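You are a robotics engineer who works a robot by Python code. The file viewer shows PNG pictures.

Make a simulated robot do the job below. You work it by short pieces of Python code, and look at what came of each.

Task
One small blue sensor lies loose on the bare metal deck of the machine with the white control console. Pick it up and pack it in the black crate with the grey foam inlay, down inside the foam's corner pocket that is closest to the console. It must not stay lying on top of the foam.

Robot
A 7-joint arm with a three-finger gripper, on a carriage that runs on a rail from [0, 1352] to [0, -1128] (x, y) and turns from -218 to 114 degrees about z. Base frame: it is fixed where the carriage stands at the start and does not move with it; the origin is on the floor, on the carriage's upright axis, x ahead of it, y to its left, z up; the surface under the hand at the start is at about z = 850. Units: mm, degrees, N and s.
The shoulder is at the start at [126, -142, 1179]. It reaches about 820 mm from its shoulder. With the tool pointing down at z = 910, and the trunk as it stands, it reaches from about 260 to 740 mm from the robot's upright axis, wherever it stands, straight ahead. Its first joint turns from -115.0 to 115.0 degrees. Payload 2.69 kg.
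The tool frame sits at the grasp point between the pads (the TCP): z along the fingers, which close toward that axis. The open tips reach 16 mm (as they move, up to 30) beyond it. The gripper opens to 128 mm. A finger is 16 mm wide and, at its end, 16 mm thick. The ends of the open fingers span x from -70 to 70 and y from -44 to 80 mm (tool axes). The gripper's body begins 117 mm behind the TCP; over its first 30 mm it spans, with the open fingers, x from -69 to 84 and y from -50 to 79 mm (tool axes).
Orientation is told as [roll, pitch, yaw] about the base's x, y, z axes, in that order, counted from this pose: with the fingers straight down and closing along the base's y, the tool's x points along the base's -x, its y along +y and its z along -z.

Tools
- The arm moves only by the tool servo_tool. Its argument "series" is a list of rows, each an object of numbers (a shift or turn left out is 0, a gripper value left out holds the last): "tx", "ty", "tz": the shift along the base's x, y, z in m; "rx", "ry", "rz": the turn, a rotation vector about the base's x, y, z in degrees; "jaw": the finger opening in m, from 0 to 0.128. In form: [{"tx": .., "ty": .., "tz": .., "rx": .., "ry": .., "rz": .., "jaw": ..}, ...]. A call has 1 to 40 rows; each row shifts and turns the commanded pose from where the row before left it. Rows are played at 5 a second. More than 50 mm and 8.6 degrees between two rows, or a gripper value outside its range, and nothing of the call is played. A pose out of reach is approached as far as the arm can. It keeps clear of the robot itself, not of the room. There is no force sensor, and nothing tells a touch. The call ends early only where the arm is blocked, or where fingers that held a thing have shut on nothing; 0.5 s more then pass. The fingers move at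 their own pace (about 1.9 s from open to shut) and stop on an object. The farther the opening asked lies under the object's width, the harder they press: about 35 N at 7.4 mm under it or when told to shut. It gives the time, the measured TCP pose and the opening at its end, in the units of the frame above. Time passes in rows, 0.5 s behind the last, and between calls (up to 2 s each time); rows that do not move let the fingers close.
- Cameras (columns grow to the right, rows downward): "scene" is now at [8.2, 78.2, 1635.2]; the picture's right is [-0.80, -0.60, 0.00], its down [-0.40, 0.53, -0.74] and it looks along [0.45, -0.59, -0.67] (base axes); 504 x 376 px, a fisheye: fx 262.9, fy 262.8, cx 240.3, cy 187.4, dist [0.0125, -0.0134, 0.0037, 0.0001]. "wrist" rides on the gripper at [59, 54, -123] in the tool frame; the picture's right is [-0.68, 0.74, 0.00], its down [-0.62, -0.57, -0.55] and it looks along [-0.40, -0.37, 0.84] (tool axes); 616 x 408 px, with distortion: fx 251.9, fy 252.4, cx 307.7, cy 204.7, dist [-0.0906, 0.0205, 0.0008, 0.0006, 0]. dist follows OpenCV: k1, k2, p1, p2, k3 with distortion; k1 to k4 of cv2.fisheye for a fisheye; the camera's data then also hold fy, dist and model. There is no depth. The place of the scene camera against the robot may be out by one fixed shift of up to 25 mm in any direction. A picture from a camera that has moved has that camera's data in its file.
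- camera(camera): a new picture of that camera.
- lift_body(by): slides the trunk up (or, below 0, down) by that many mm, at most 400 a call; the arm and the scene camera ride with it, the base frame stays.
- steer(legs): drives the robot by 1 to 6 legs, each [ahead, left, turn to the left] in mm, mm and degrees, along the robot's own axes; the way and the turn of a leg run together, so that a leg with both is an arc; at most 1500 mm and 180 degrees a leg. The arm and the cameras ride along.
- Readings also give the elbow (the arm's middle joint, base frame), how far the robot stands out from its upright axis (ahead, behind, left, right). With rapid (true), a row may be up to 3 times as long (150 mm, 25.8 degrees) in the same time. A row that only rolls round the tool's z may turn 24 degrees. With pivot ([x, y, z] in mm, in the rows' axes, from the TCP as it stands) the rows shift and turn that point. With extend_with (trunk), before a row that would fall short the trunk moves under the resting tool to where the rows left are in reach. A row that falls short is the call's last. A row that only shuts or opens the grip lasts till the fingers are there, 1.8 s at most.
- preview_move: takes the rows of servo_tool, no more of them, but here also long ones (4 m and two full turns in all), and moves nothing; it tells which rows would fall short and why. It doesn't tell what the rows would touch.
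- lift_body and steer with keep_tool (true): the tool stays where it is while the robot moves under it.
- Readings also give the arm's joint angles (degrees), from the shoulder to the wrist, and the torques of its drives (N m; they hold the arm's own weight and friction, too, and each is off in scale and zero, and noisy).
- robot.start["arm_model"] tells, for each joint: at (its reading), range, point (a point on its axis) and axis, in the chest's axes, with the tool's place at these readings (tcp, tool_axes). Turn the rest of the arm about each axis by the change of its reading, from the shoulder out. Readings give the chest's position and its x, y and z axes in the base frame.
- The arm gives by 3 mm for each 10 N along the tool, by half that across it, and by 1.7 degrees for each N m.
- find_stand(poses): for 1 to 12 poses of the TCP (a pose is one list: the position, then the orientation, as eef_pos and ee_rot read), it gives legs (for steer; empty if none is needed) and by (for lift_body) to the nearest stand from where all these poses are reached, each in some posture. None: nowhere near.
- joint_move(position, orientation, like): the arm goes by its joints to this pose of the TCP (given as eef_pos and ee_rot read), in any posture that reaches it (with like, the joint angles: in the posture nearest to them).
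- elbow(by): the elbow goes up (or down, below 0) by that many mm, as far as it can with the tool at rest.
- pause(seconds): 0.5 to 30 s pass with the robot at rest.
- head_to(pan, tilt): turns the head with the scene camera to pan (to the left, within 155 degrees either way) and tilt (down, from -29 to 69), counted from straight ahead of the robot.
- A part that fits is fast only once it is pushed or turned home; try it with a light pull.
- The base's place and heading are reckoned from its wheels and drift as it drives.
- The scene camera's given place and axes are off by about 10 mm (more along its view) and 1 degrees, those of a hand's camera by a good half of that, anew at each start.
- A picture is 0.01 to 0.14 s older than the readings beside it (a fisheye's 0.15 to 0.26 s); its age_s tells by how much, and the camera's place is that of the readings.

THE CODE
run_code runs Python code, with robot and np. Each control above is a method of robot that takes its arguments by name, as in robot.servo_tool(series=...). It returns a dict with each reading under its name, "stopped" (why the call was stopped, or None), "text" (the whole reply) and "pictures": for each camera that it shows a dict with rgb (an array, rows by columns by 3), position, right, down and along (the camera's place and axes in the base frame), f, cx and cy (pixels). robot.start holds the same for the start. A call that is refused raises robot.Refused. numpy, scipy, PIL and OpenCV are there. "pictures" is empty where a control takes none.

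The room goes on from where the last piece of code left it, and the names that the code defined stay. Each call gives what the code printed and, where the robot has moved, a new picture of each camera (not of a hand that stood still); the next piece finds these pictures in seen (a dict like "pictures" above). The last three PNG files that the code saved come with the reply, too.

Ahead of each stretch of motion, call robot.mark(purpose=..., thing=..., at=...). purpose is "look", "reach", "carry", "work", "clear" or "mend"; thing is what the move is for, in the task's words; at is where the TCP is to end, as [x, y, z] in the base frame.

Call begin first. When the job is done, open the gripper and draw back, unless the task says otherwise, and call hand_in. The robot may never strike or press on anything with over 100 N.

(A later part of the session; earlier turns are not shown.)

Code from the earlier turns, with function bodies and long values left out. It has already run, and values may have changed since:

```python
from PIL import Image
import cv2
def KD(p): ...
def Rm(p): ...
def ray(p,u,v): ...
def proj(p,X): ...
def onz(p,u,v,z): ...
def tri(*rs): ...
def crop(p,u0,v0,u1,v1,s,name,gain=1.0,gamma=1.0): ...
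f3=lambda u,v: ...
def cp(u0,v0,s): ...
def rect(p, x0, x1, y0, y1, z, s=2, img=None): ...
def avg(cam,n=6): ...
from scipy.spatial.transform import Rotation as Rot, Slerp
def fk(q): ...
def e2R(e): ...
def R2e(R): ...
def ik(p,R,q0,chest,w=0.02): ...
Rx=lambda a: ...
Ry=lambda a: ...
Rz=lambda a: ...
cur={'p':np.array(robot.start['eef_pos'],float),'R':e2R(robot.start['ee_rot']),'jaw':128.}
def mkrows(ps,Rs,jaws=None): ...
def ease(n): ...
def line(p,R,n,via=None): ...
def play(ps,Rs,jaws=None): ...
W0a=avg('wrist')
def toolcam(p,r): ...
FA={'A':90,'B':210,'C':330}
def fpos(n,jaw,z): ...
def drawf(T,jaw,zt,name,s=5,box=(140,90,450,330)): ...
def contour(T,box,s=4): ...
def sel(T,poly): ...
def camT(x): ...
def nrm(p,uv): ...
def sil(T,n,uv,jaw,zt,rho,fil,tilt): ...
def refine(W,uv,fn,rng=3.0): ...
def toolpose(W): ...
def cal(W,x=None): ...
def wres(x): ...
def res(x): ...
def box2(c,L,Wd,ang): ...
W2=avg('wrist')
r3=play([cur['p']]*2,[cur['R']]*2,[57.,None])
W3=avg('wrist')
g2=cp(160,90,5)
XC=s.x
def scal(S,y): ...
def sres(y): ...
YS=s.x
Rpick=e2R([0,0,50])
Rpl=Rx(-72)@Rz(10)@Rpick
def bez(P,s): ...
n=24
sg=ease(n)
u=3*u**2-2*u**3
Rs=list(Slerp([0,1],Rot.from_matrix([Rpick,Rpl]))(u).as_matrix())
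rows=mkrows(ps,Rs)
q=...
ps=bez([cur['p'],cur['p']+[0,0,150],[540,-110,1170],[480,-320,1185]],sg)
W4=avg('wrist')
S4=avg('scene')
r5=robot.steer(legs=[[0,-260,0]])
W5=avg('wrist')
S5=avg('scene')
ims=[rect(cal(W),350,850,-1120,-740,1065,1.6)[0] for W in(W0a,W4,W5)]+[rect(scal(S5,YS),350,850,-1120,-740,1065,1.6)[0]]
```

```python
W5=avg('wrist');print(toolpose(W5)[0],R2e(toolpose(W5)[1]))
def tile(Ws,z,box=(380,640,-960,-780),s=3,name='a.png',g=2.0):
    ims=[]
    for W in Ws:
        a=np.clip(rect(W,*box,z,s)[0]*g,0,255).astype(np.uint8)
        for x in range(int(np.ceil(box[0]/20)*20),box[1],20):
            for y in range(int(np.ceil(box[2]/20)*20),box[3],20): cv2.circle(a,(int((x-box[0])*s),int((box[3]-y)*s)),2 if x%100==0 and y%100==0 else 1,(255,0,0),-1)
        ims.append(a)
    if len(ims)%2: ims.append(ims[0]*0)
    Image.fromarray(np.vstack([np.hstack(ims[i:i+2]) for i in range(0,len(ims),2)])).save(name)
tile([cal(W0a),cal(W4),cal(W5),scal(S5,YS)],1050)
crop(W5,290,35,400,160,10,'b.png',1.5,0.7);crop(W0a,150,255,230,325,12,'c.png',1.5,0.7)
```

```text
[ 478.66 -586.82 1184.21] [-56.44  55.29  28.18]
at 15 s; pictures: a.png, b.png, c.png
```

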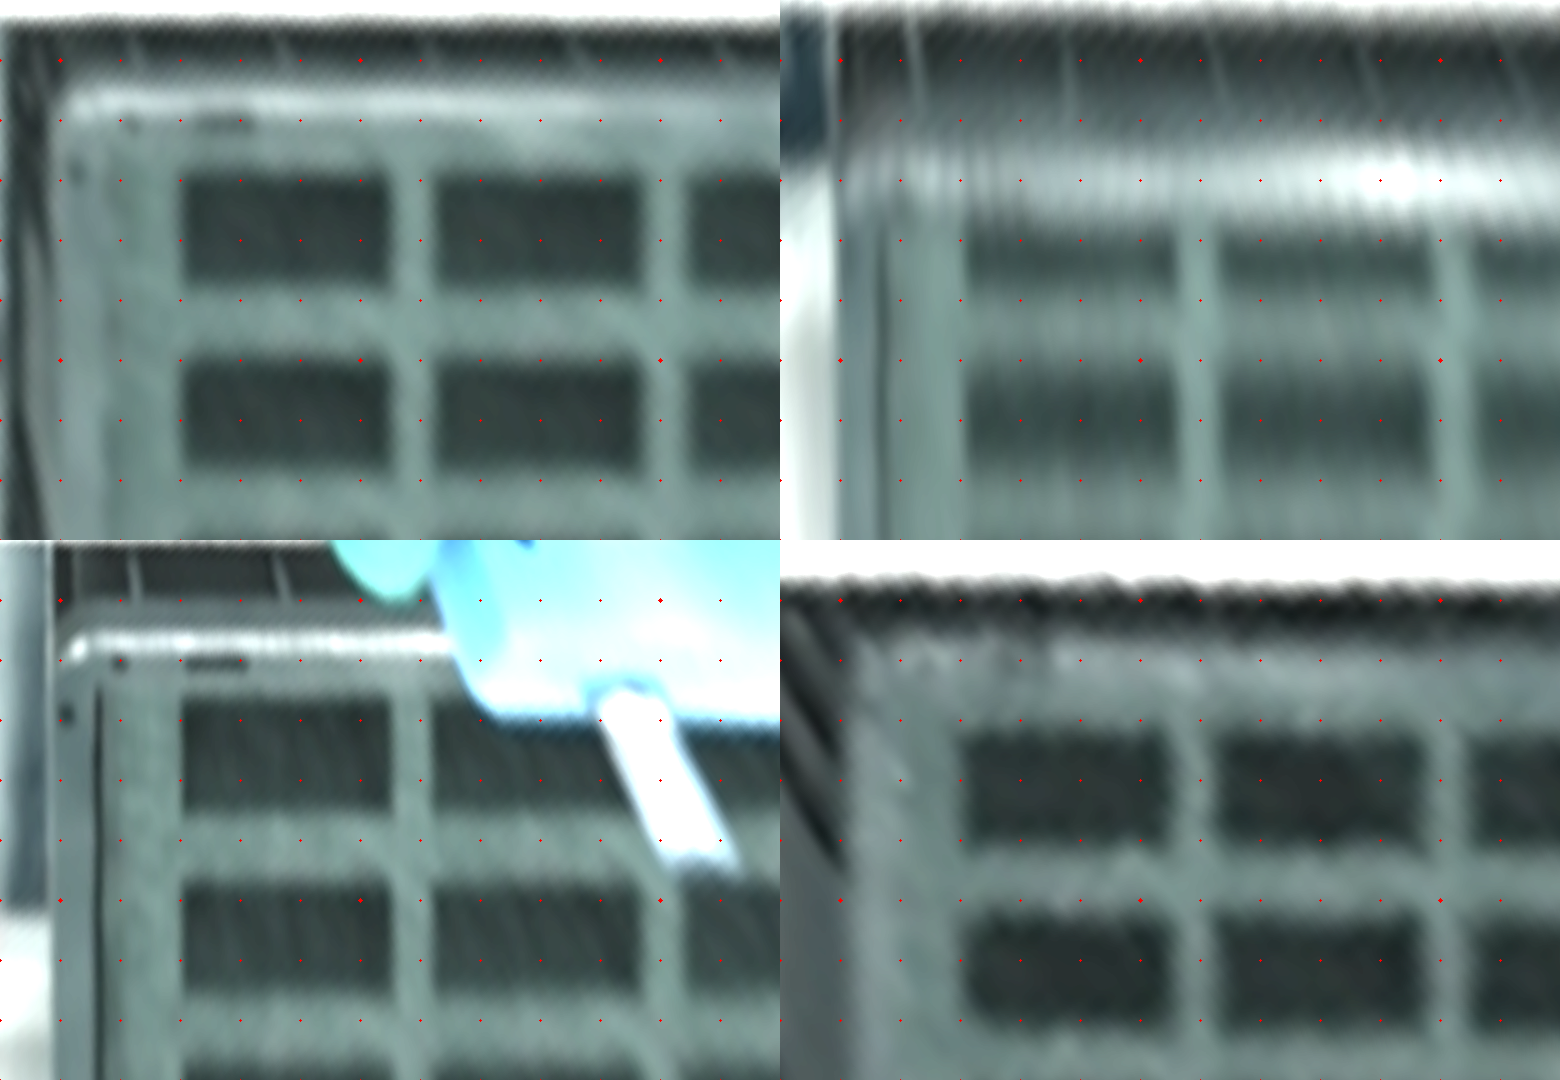

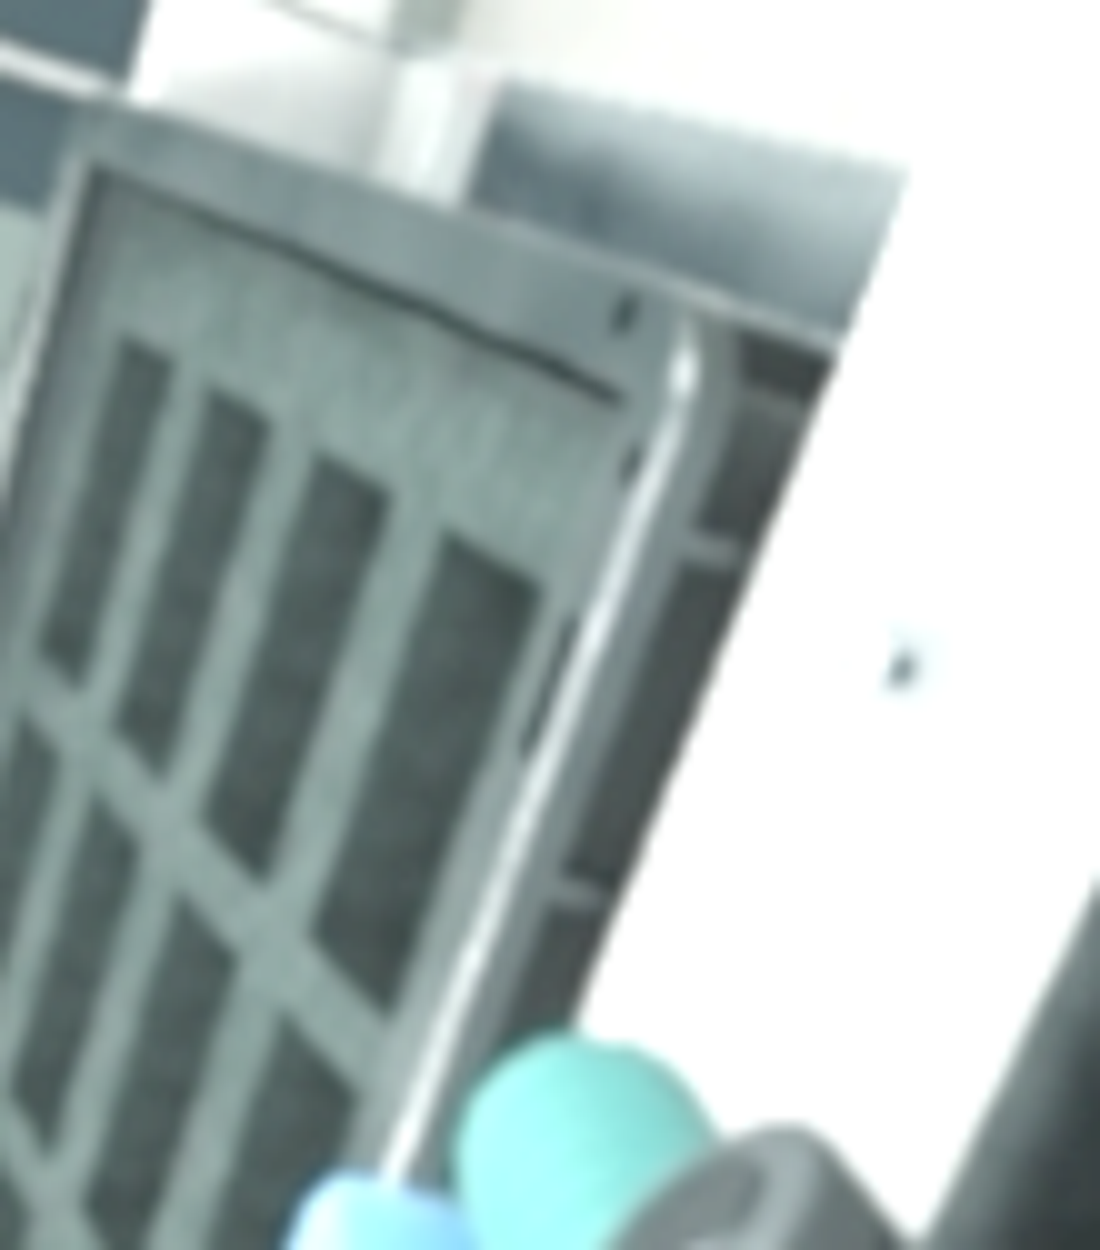

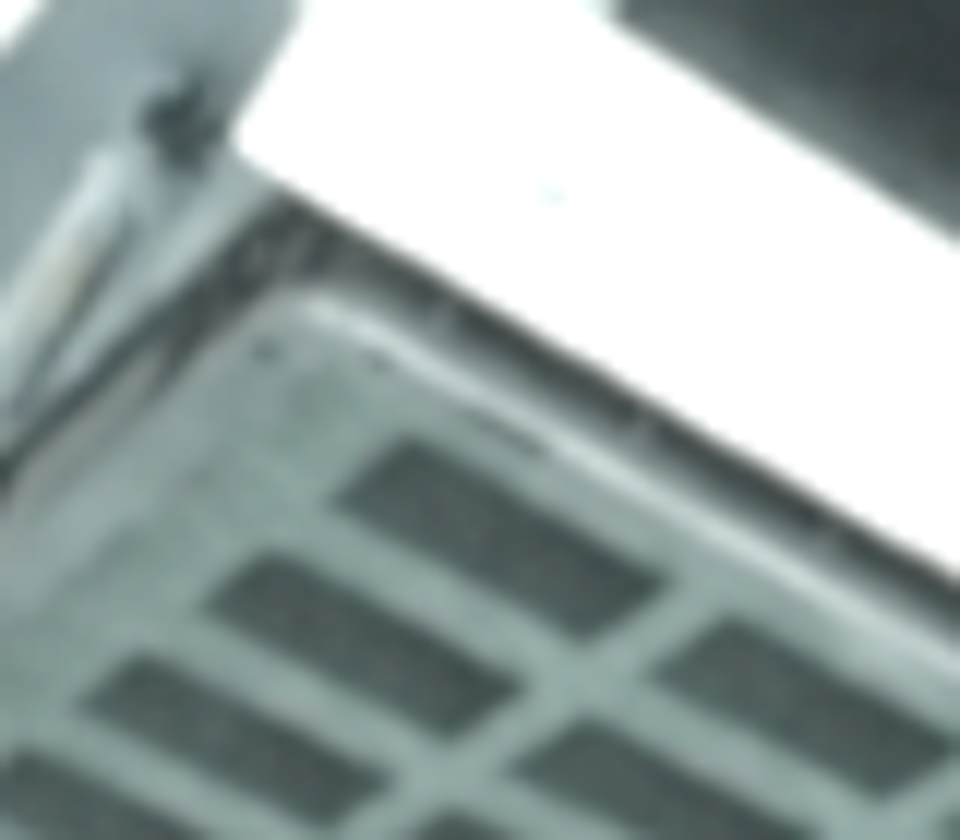

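```python
XCold=np.r_[1.37,7.09,1.13,-0.03,-0.35,0.09]
C2o=cal(W2,XCold);C2=cal(W2);C3=cal(W3)
re=lambda x,y,z=870: onz(C2,*proj(C2o,[x,y,873])[0],z)
a,b,c=re(596.6,11),re(603.5,50),re(653.9,25)
h1,h2=onz(C2,*g2(866,444),870),onz(C2,*g2(762,704),870);k1,k2=onz(C3,*g2(864,439),870),onz(C3,*g2(758,699),870)
ex=(k2-k1)/np.linalg.norm(k2-k1);ey=np.cross([0,0,1],ex)
L=(c-a)@ex;Wd=(b-a)@ey;cen=a+ex*L/2+ey*Wd/2+((k1-h1)+(k2-h2))/2-[0,0,10]
print(L,Wd,np.degrees(np.arctan2(ex[1],ex[0])),cen)
t3,R3=toolpose(W3);SC=R3.T@(cen-t3);SR=R3.T@np.stack([ex,ey,[0,0,1]],1);print(SC,Rpl@SR,Rpl@SC)
SD=np.array([L,Wd,20.]);CORN=np.array([[i,j,k] for i in(-1,1) for j in(-1,1) for k in(-1,1)])*SD/2@SR.T+SC
T=camT(XC);T['rgb']=W4['rgb']
im=cv2.resize(W4['rgb'][90:330,160:450],None,fx=4,fy=4,interpolation=cv2.INTER_CUBIC);uv=((proj(T,CORN)-[160,90]+.5)*4).astype(int)
for i in range(8):
    for j in(1,2,4):
        if not i&j: cv2.line(im,tuple(uv[i].tolist()),tuple(uv[i|j].tolist()),(255,0,0),1)
Image.fromarray(im).save('a.png')
ims=[]
for nme in 'AC':
    an=np.radians(FA[nme]);rr,zz=np.meshgrid(np.arange(10,90,.2),np.arange(-90,40,.2));P=np.stack([rr.ravel()*np.cos(an),rr.ravel()*np.sin(an),zz.ravel()],1)
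    uv=proj(T,P).reshape(*rr.shape,2).astype(np.float32);a=cv2.remap(W4['rgb'],uv[...,0],uv[...,1],cv2.INTER_CUBIC)
    for r_ in range(10,90,10):
        for z_ in range(-90,40,10): cv2.circle(a,((r_-10)*5,(z_+90)*5),3 if z_==0 else 1,(255,0,0),-1)
    ims.append(a)
Image.fromarray(np.hstack(ims)).save('b.png')
print((CORN@Rpl.T).round(1))
for nme in 'AB': print(Rpl@fpos(nme,66.5,29),Rpl@fpos(nme,66.5,-15))
```

```text
55.27179453332385 40.38795710464827 -9.989136339432376 [627.98  26.16 860.  ]
[-24.1   13.02  24.79] [[ 1.   -0.   -0.  ]
 [ 0.    0.31  0.95]
 [ 0.   -0.95  0.31]] [  0.77 -15.12 -33.7 ]
[[-26.8 -30.9 -17.6]
 [-26.9 -11.9 -11.4]
 [-26.8 -18.5 -56. ]
 [-26.9   0.5 -49.9]
 [ 28.5 -30.7 -17.5]
 [ 28.4 -11.7 -11.4]
 [ 28.4 -18.3 -56. ]
 [ 28.4   0.7 -49.8]]
[-35.72 -21.21 -28.58] [-35.72  20.64 -14.98]
[ 35.72 -21.21 -28.58] [ 35.72  20.64 -14.98]
at 15 s; pictures: a.png, b.png
```

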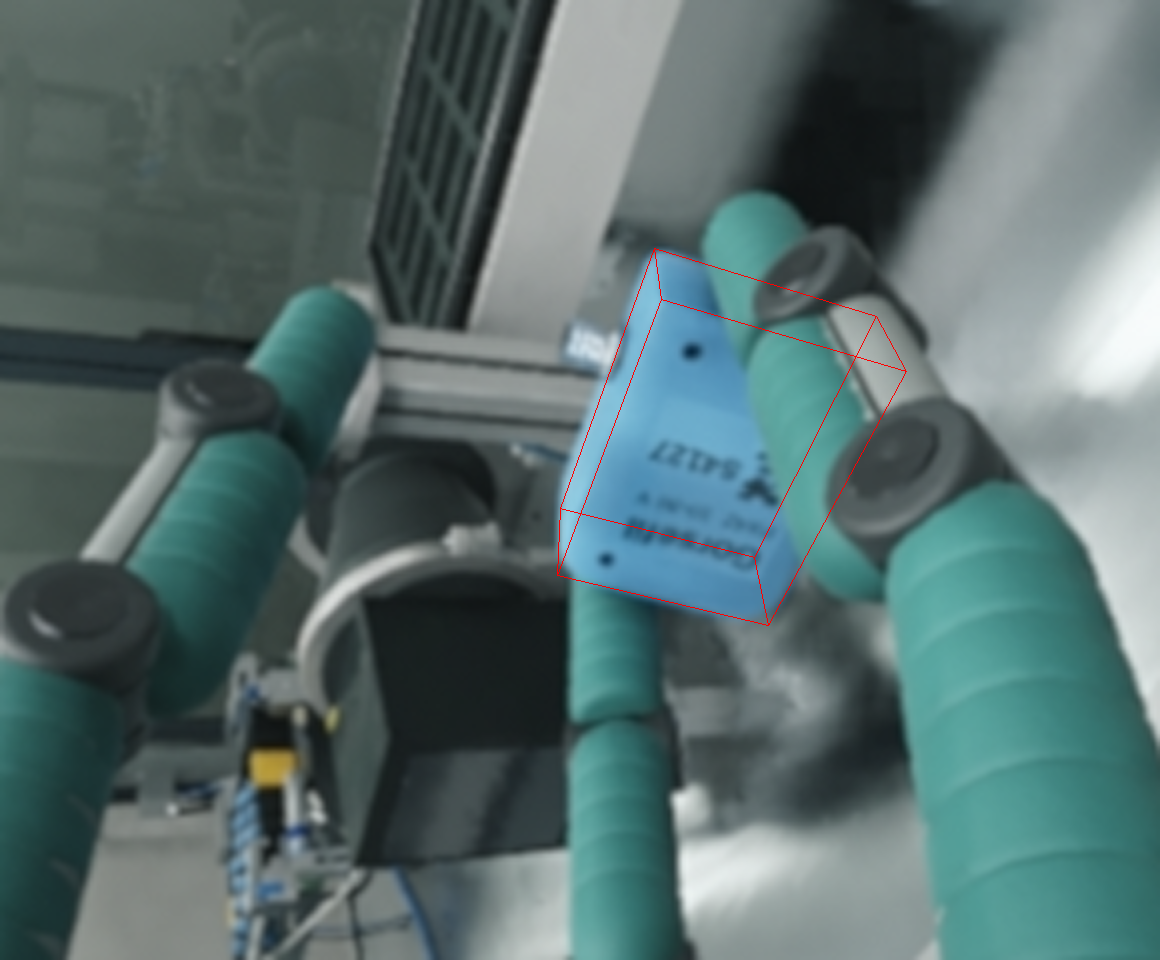

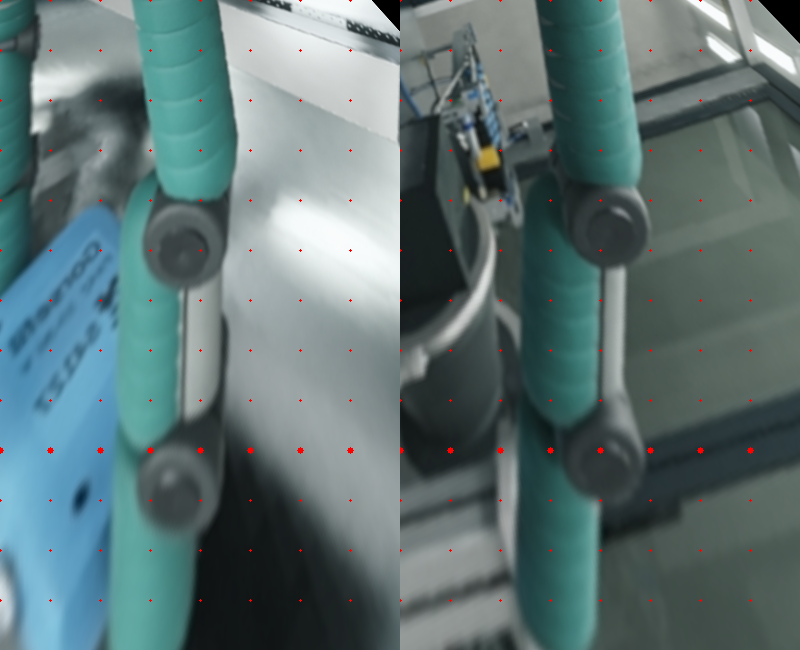

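```python
cur['p']=np.array([479.5,-584.,1185.])
ps,Rs=line([475,-832,1135],Rpl,13,via=[476,-800,1180])
robot.mark(purpose='carry',thing='small blue sensor',at=[475,-832,1135])
r6=play(ps,Rs)
W6=avg('wrist');S6=avg('scene');print(toolpose(W6)[0],R2e(toolpose(W6)[1]))
crop(W6,200,0,480,280,5,'b.png',1.3,0.7);crop(S6,170,90,310,220,8,'c.png',1.3,0.7)
tile([cal(W0a),cal(W6),cal(W5),scal(S6,YS)],1050,box=(380,640,-1000,-780))
```

```text
time: 18.2
eef_pos: [475.9, -831.6, 1136.1]
ee_rot: [-56.8, 55.5, 28.1]
grip_width: 66.5
joint angles: [61.1, -35.3, 41.0, 103.8, -119.9, 71.3, -26.4]
joint torques: [-0.3, 0.31, -15.75, -4.99, -0.96, 0.82, -0.16]
elbow: [330.3, -492.7, 1396.1]
joints allow a turn about the tool's z of: [230.0, -150.0]
trunk travel left (down, up): [-817.0, 173.0]
robot x, y, heading: [-3.5, -261.6, -0.0]
stands out: [544.0, 218.0, 1826.0, 1074.0]
chest position: [0.3, -264.0, 1199.7]
chest axes: [[1.0, -0.0001, -0.0002], [0.0001, 1.0, 0.0001], [0.0002, -0.0001, 1.0]]
head pan, tilt: [-53.0, 42.0]
[ 475.46 -832.04 1136.21] [-56.76  55.34  27.9 ]
at 18 s; pictures: scene, wrist, b.png, c.png, a.png
```

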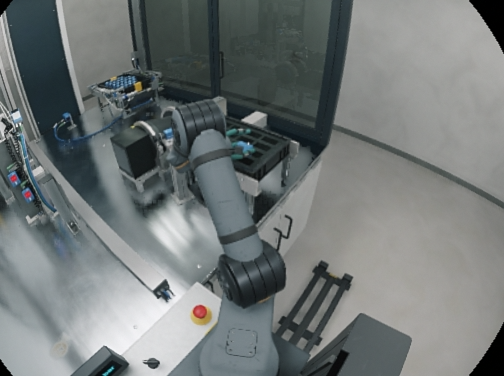

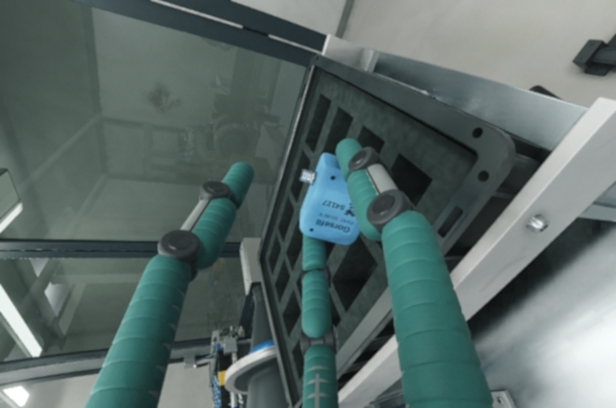

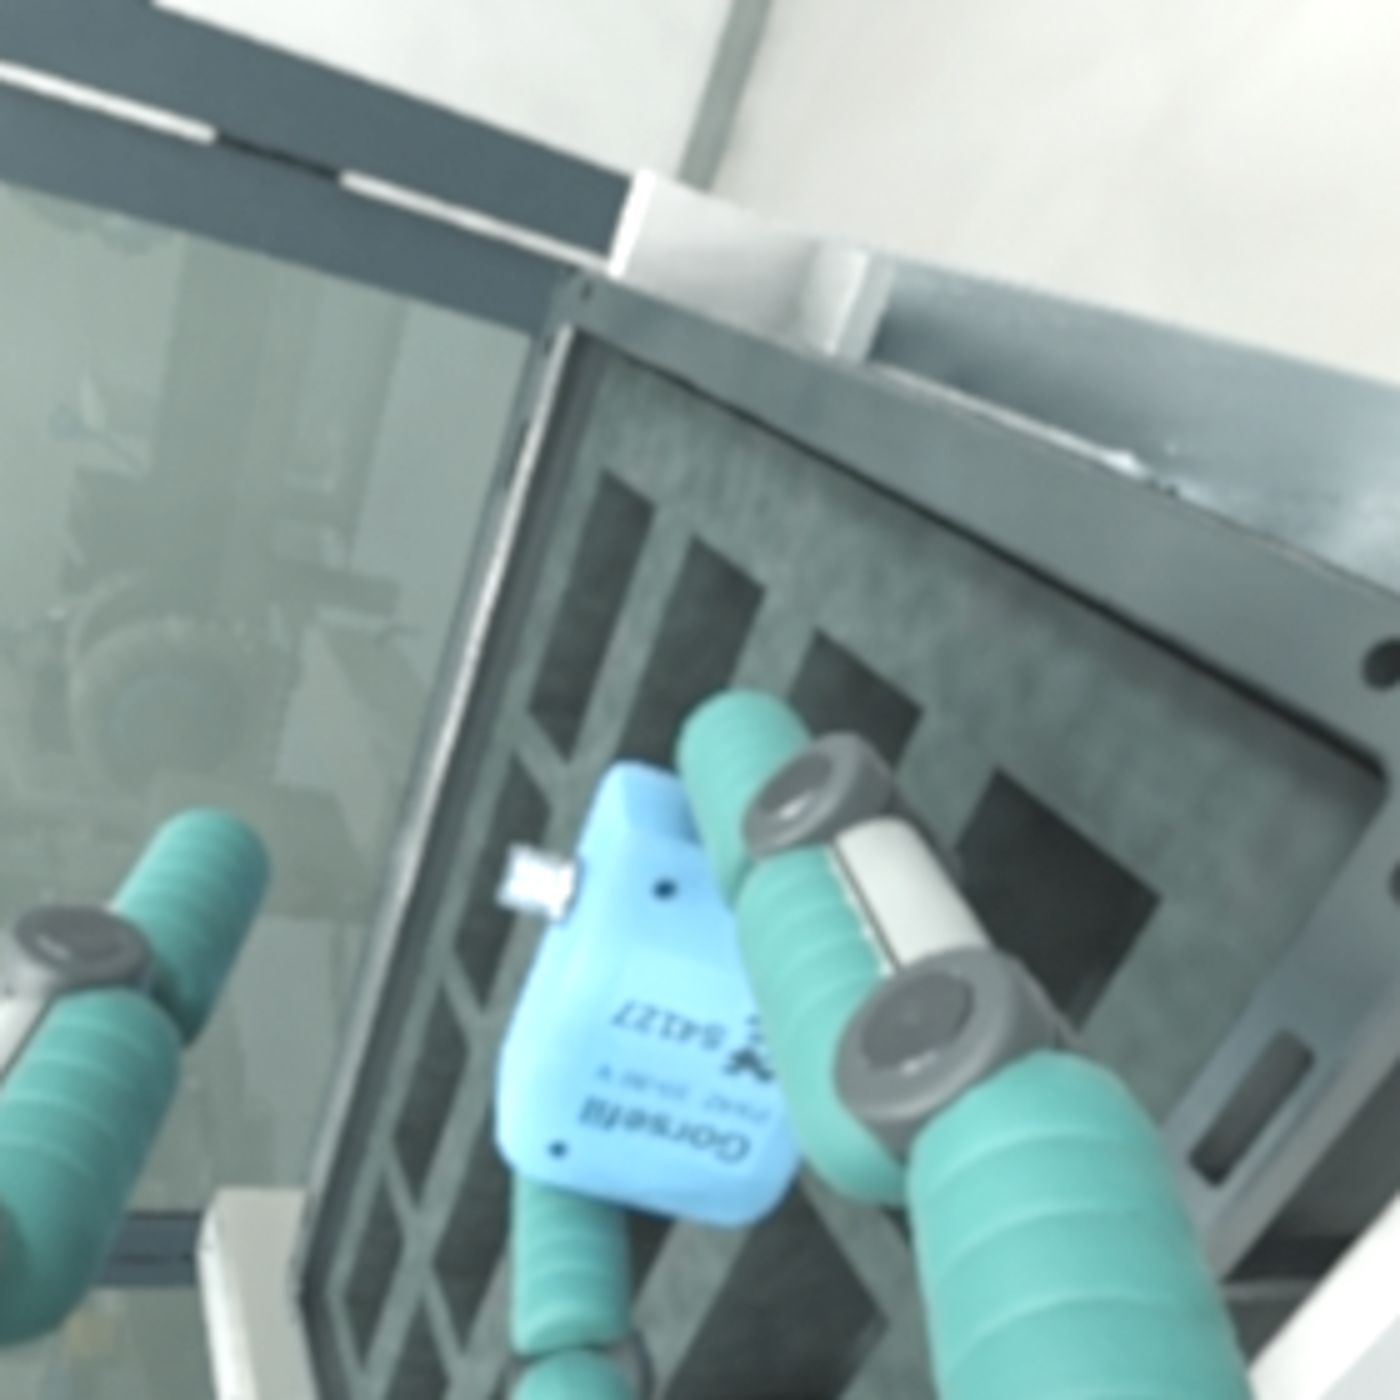

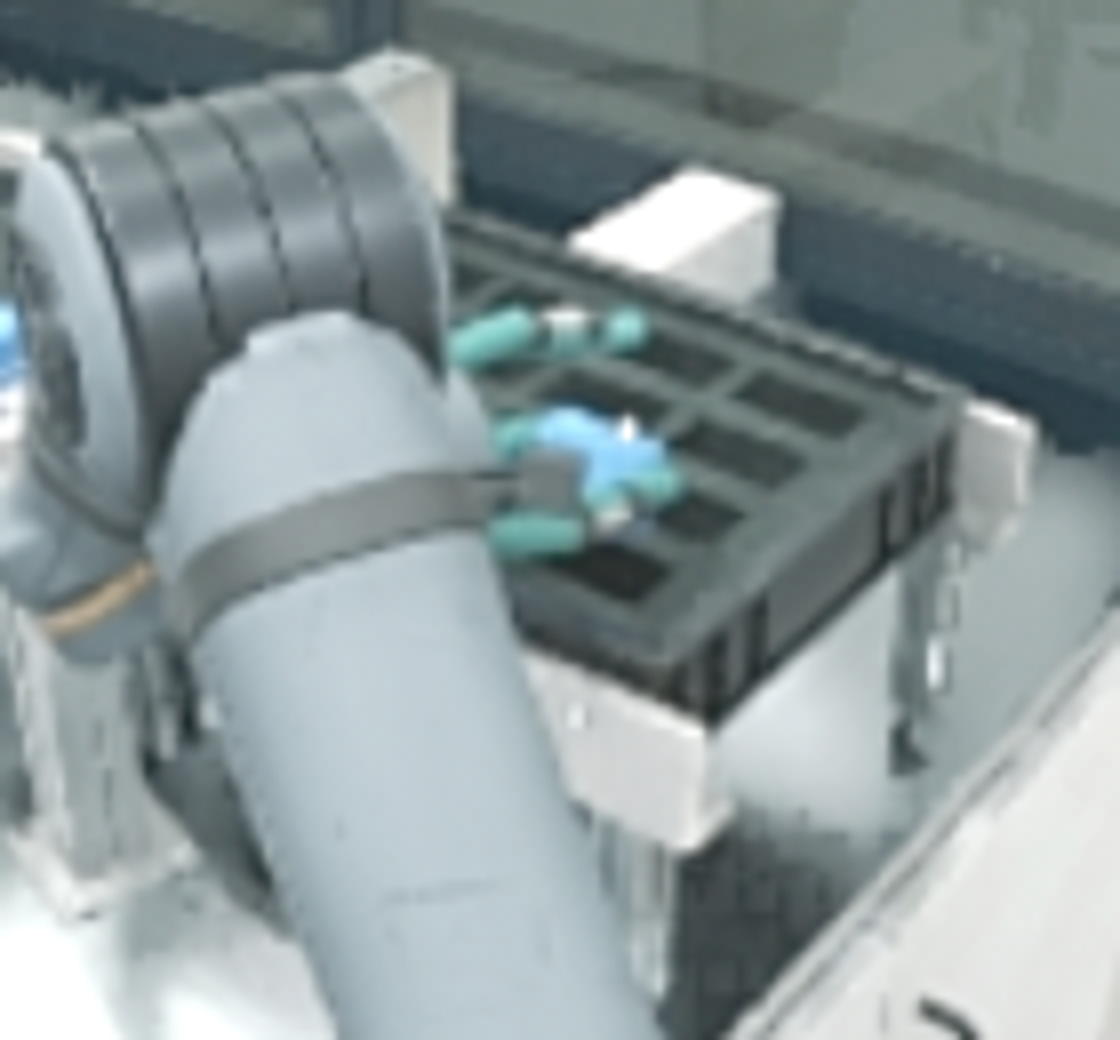

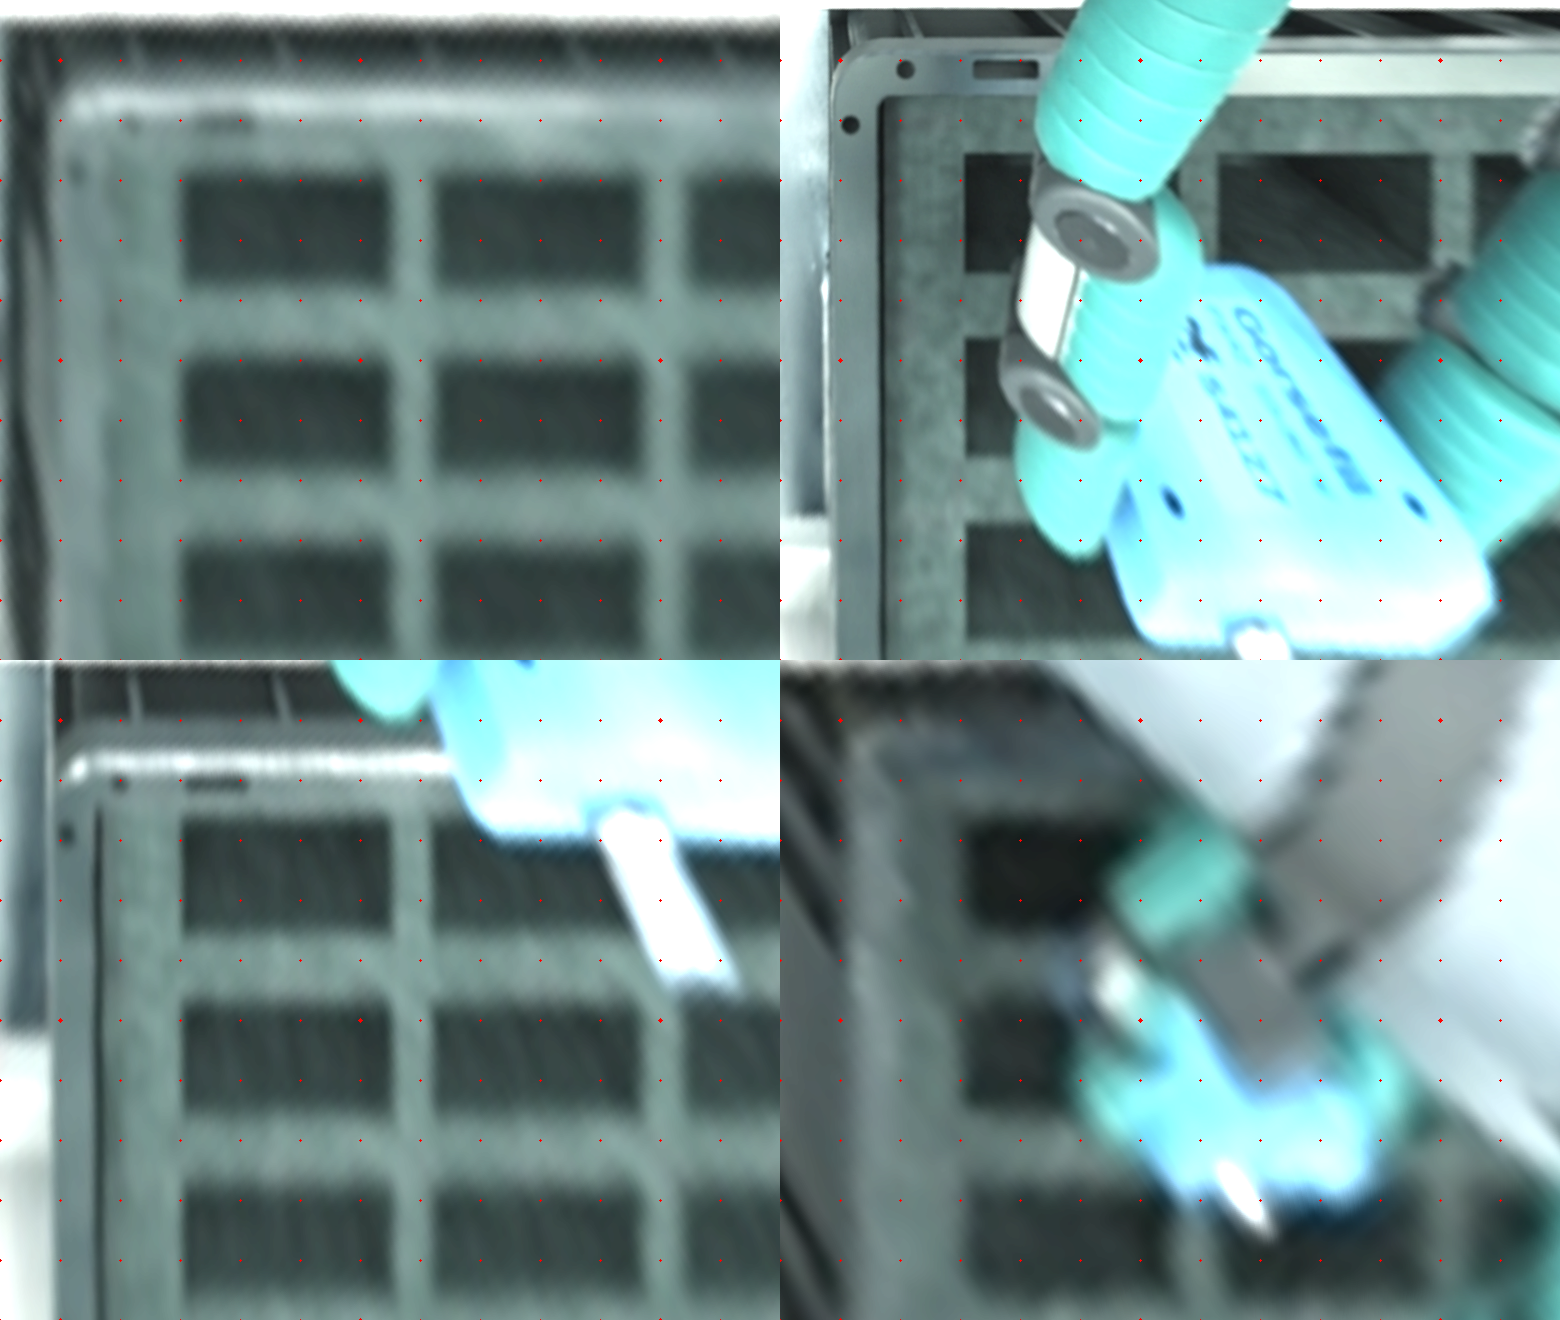

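```python
ps,Rs=line([475,-839,1091],Rpl,9,via=[475,-839,1120])
robot.mark(purpose='carry',thing='small blue sensor',at=[475,-839,1091])
r7=play(ps,Rs)
W7=avg('wrist');S7=avg('scene');t7,R7=toolpose(W7);print(t7,R2e(R7));print((CORN@R7.T+t7).round(1))
crop(W7,220,20,500,300,5,'b.png',1.3,0.7);crop(S7,170,90,310,220,8,'c.png',1.3,0.7)
tile([cal(W6),cal(W7)],1051,box=(380,640,-1000,-780),g=3.0)
```

```text
time: 20.2
eef_pos: [474.4, -837.1, 1091.3]
ee_rot: [-56.9, 55.5, 28.1]
grip_width: 66.5
joint angles: [62.0, -35.6, 48.3, 102.4, -124.0, 72.5, -20.2]
joint torques: [0.26, 0.2, -16.36, -4.56, -0.9, 0.94, -0.08]
elbow: [346.3, -505.1, 1365.0]
joints allow a turn about the tool's z of: [220.0, -160.0]
trunk travel left (down, up): [-817.0, 173.0]
robot x, y, heading: [-3.5, -261.6, -0.0]
stands out: [544.0, 219.0, 1826.0, 1074.0]
chest position: [0.1, -264.0, 1199.7]
chest axes: [[1.0, -0.0001, 0.0], [0.0001, 1.0, 0.0001], [0.0, -0.0001, 1.0]]
head pan, tilt: [-53.0, 42.0]
[ 474.61 -838.21 1092.05] [-56.95  55.4   27.71]
[[ 447.6 -868.9 1074.4]
 [ 447.6 -849.9 1080.6]
 [ 447.7 -856.5 1036. ]
 [ 447.7 -837.5 1042.2]
 [ 502.8 -869.2 1074.5]
 [ 502.9 -850.1 1080.7]
 [ 502.9 -856.7 1036.1]
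 [ 503.  -837.7 1042.2]]
at 20 s; pictures: scene, wrist, b.png, c.png, a.png
```

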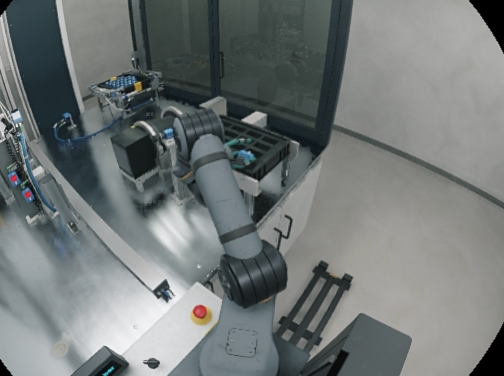

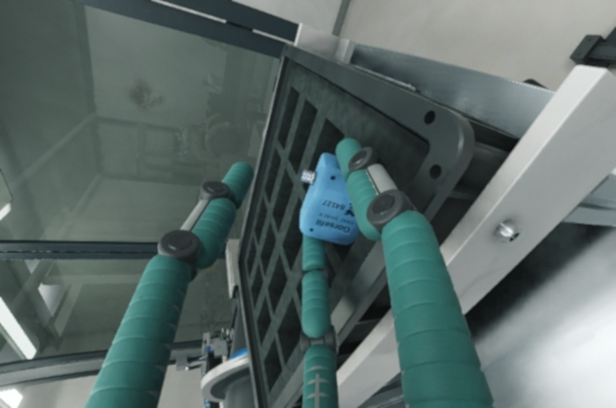

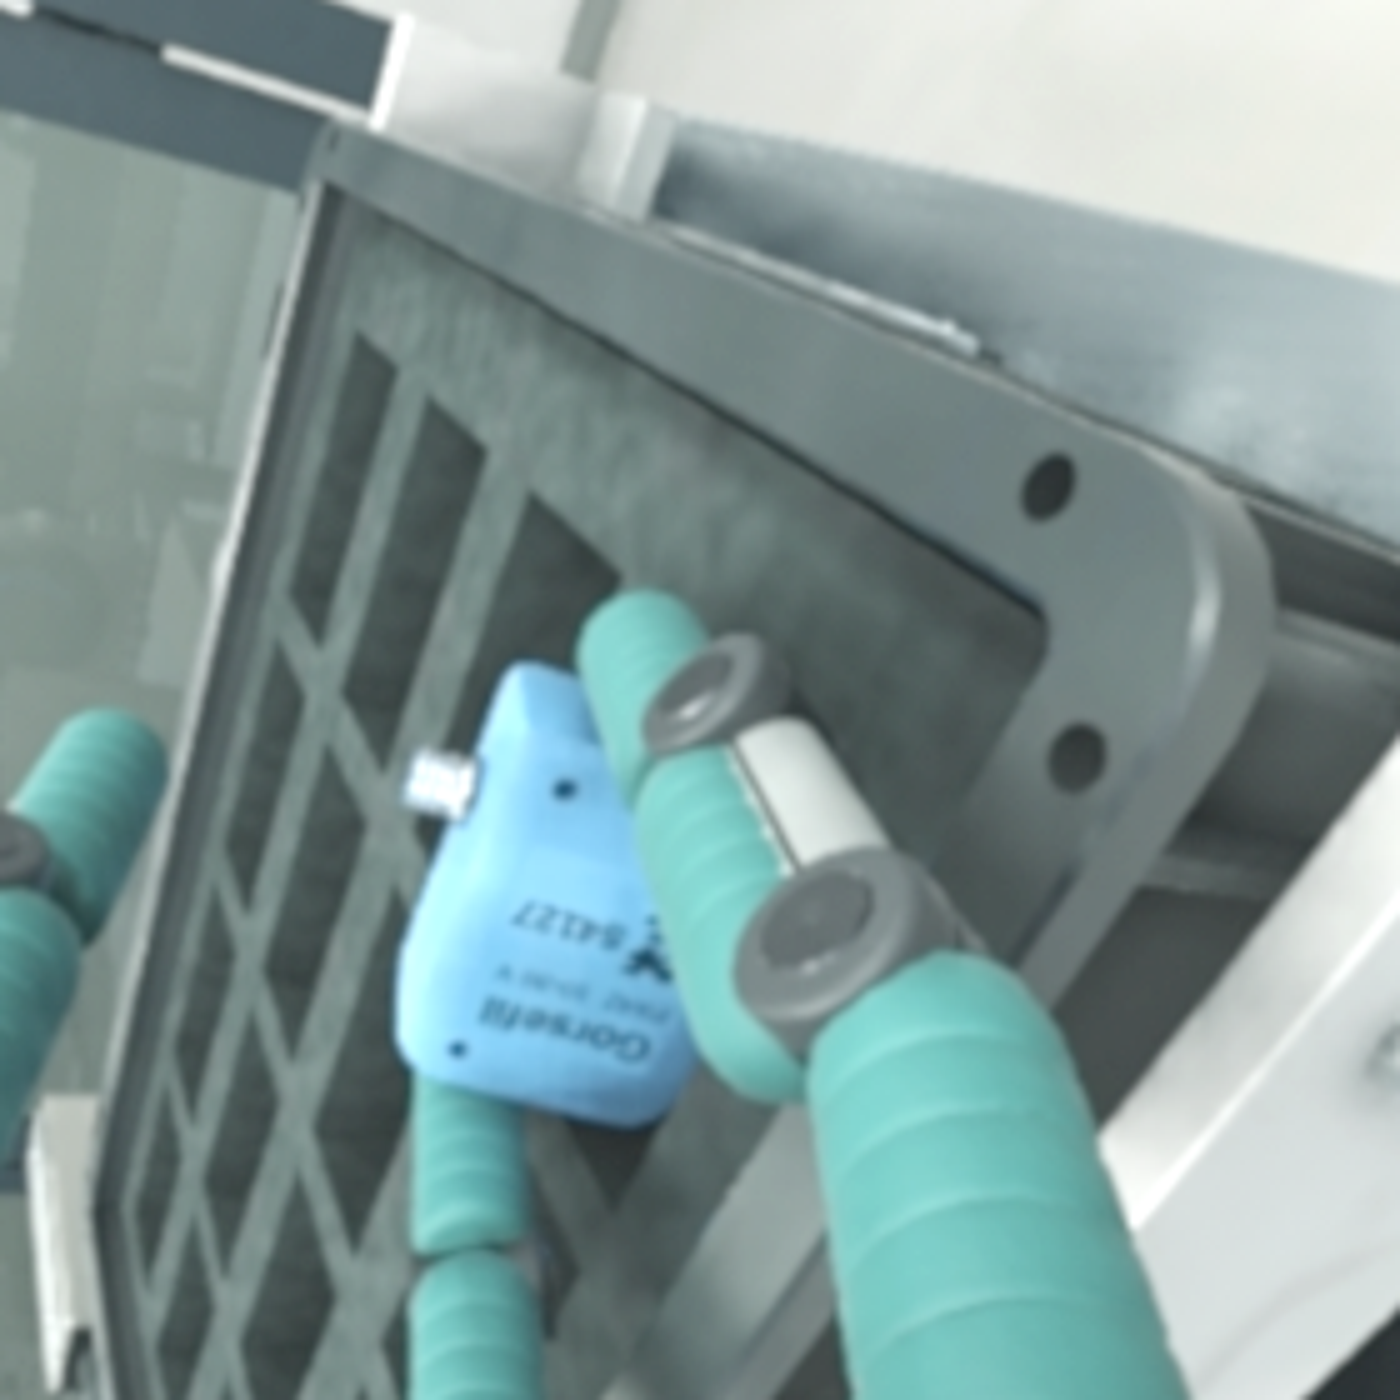

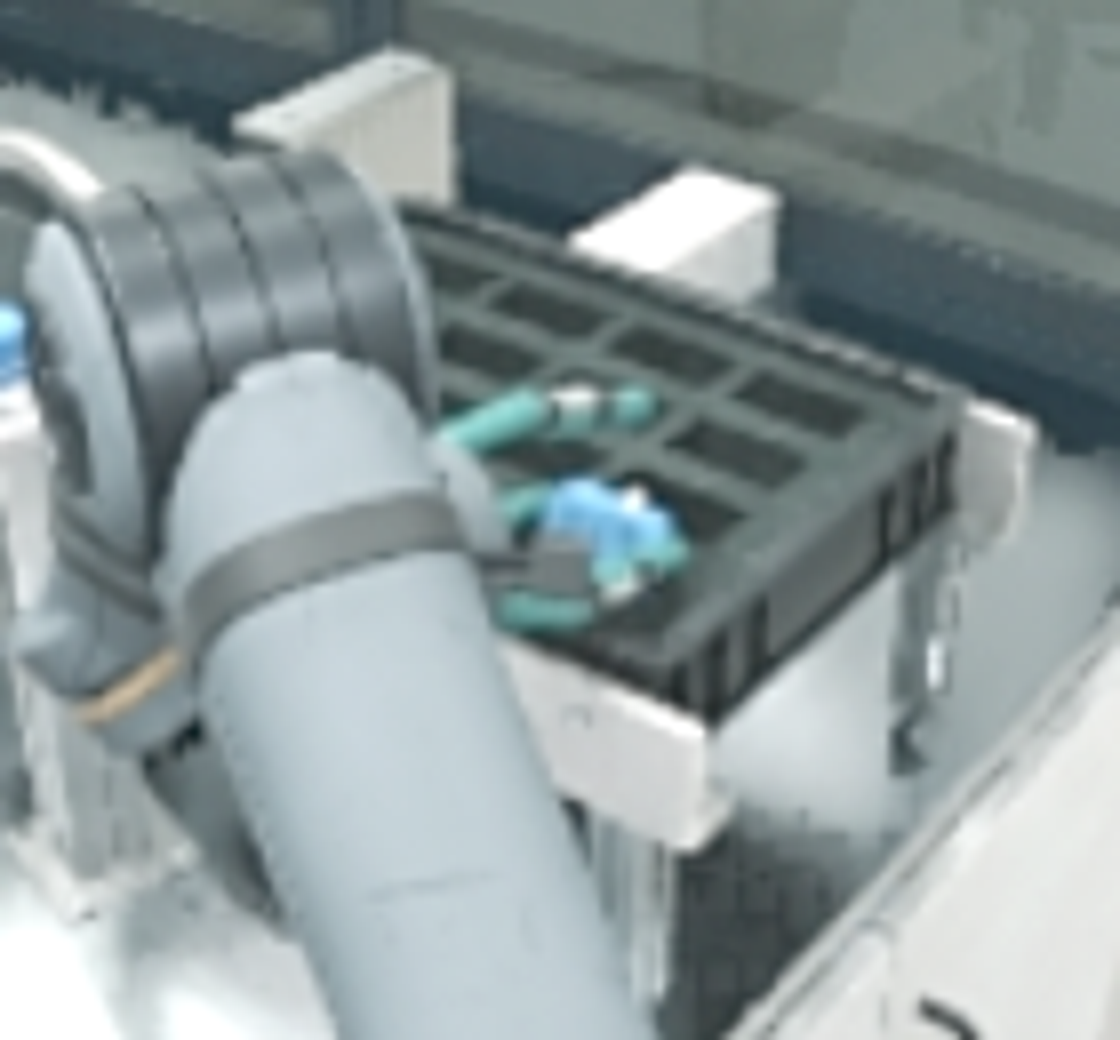

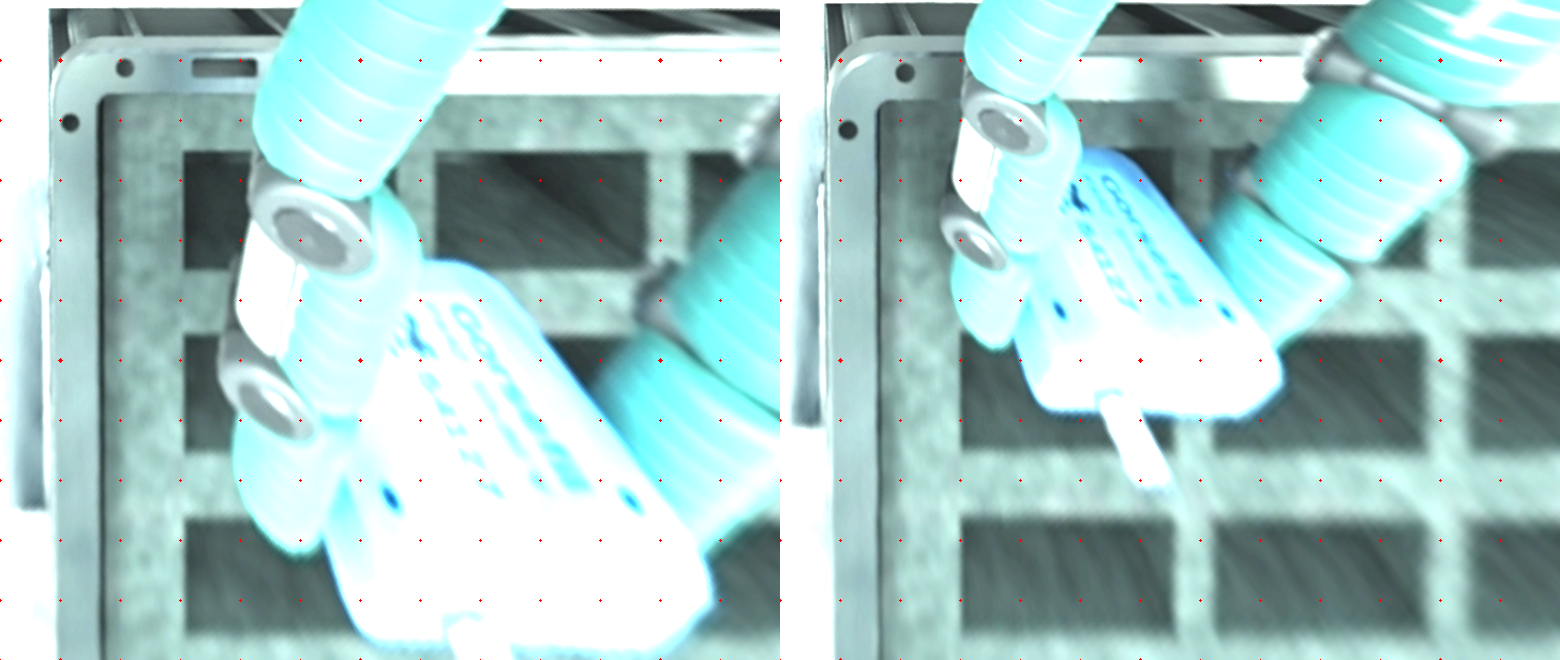

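```python
robot.mark(purpose='clear',thing='small blue sensor',at=[475,-839,1091])
r8=play([cur['p']]*2,[cur['R']]*2,[76.,None])
W8=avg('wrist');crop(W8,220,20,500,300,5,'b.png',1.3,0.7)
```

```text
time: 21.2
eef_pos: [474.4, -837.1, 1091.5]
ee_rot: [-56.8, 55.5, 28.1]
grip_width: 76.1
joint angles: [62.0, -35.6, 48.2, 102.4, -124.0, 72.4, -20.2]
joint torques: [-0.27, 0.22, -15.86, -4.44, -0.86, 0.93, -0.1]
elbow: [346.3, -505.1, 1365.0]
joints allow a turn about the tool's z of: [220.0, -160.0]
trunk travel left (down, up): [-817.0, 173.0]
robot x, y, heading: [-3.5, -261.6, -0.0]
stands out: [544.0, 218.0, 1826.0, 1074.0]
chest position: [0.1, -263.9, 1199.7]
chest axes: [[1.0, -0.0001, 0.0], [0.0001, 1.0, 0.0], [0.0, 0.0, 1.0]]
head pan, tilt: [-53.0, 42.0]
at 21 s; pictures: scene, wrist, b.png
```

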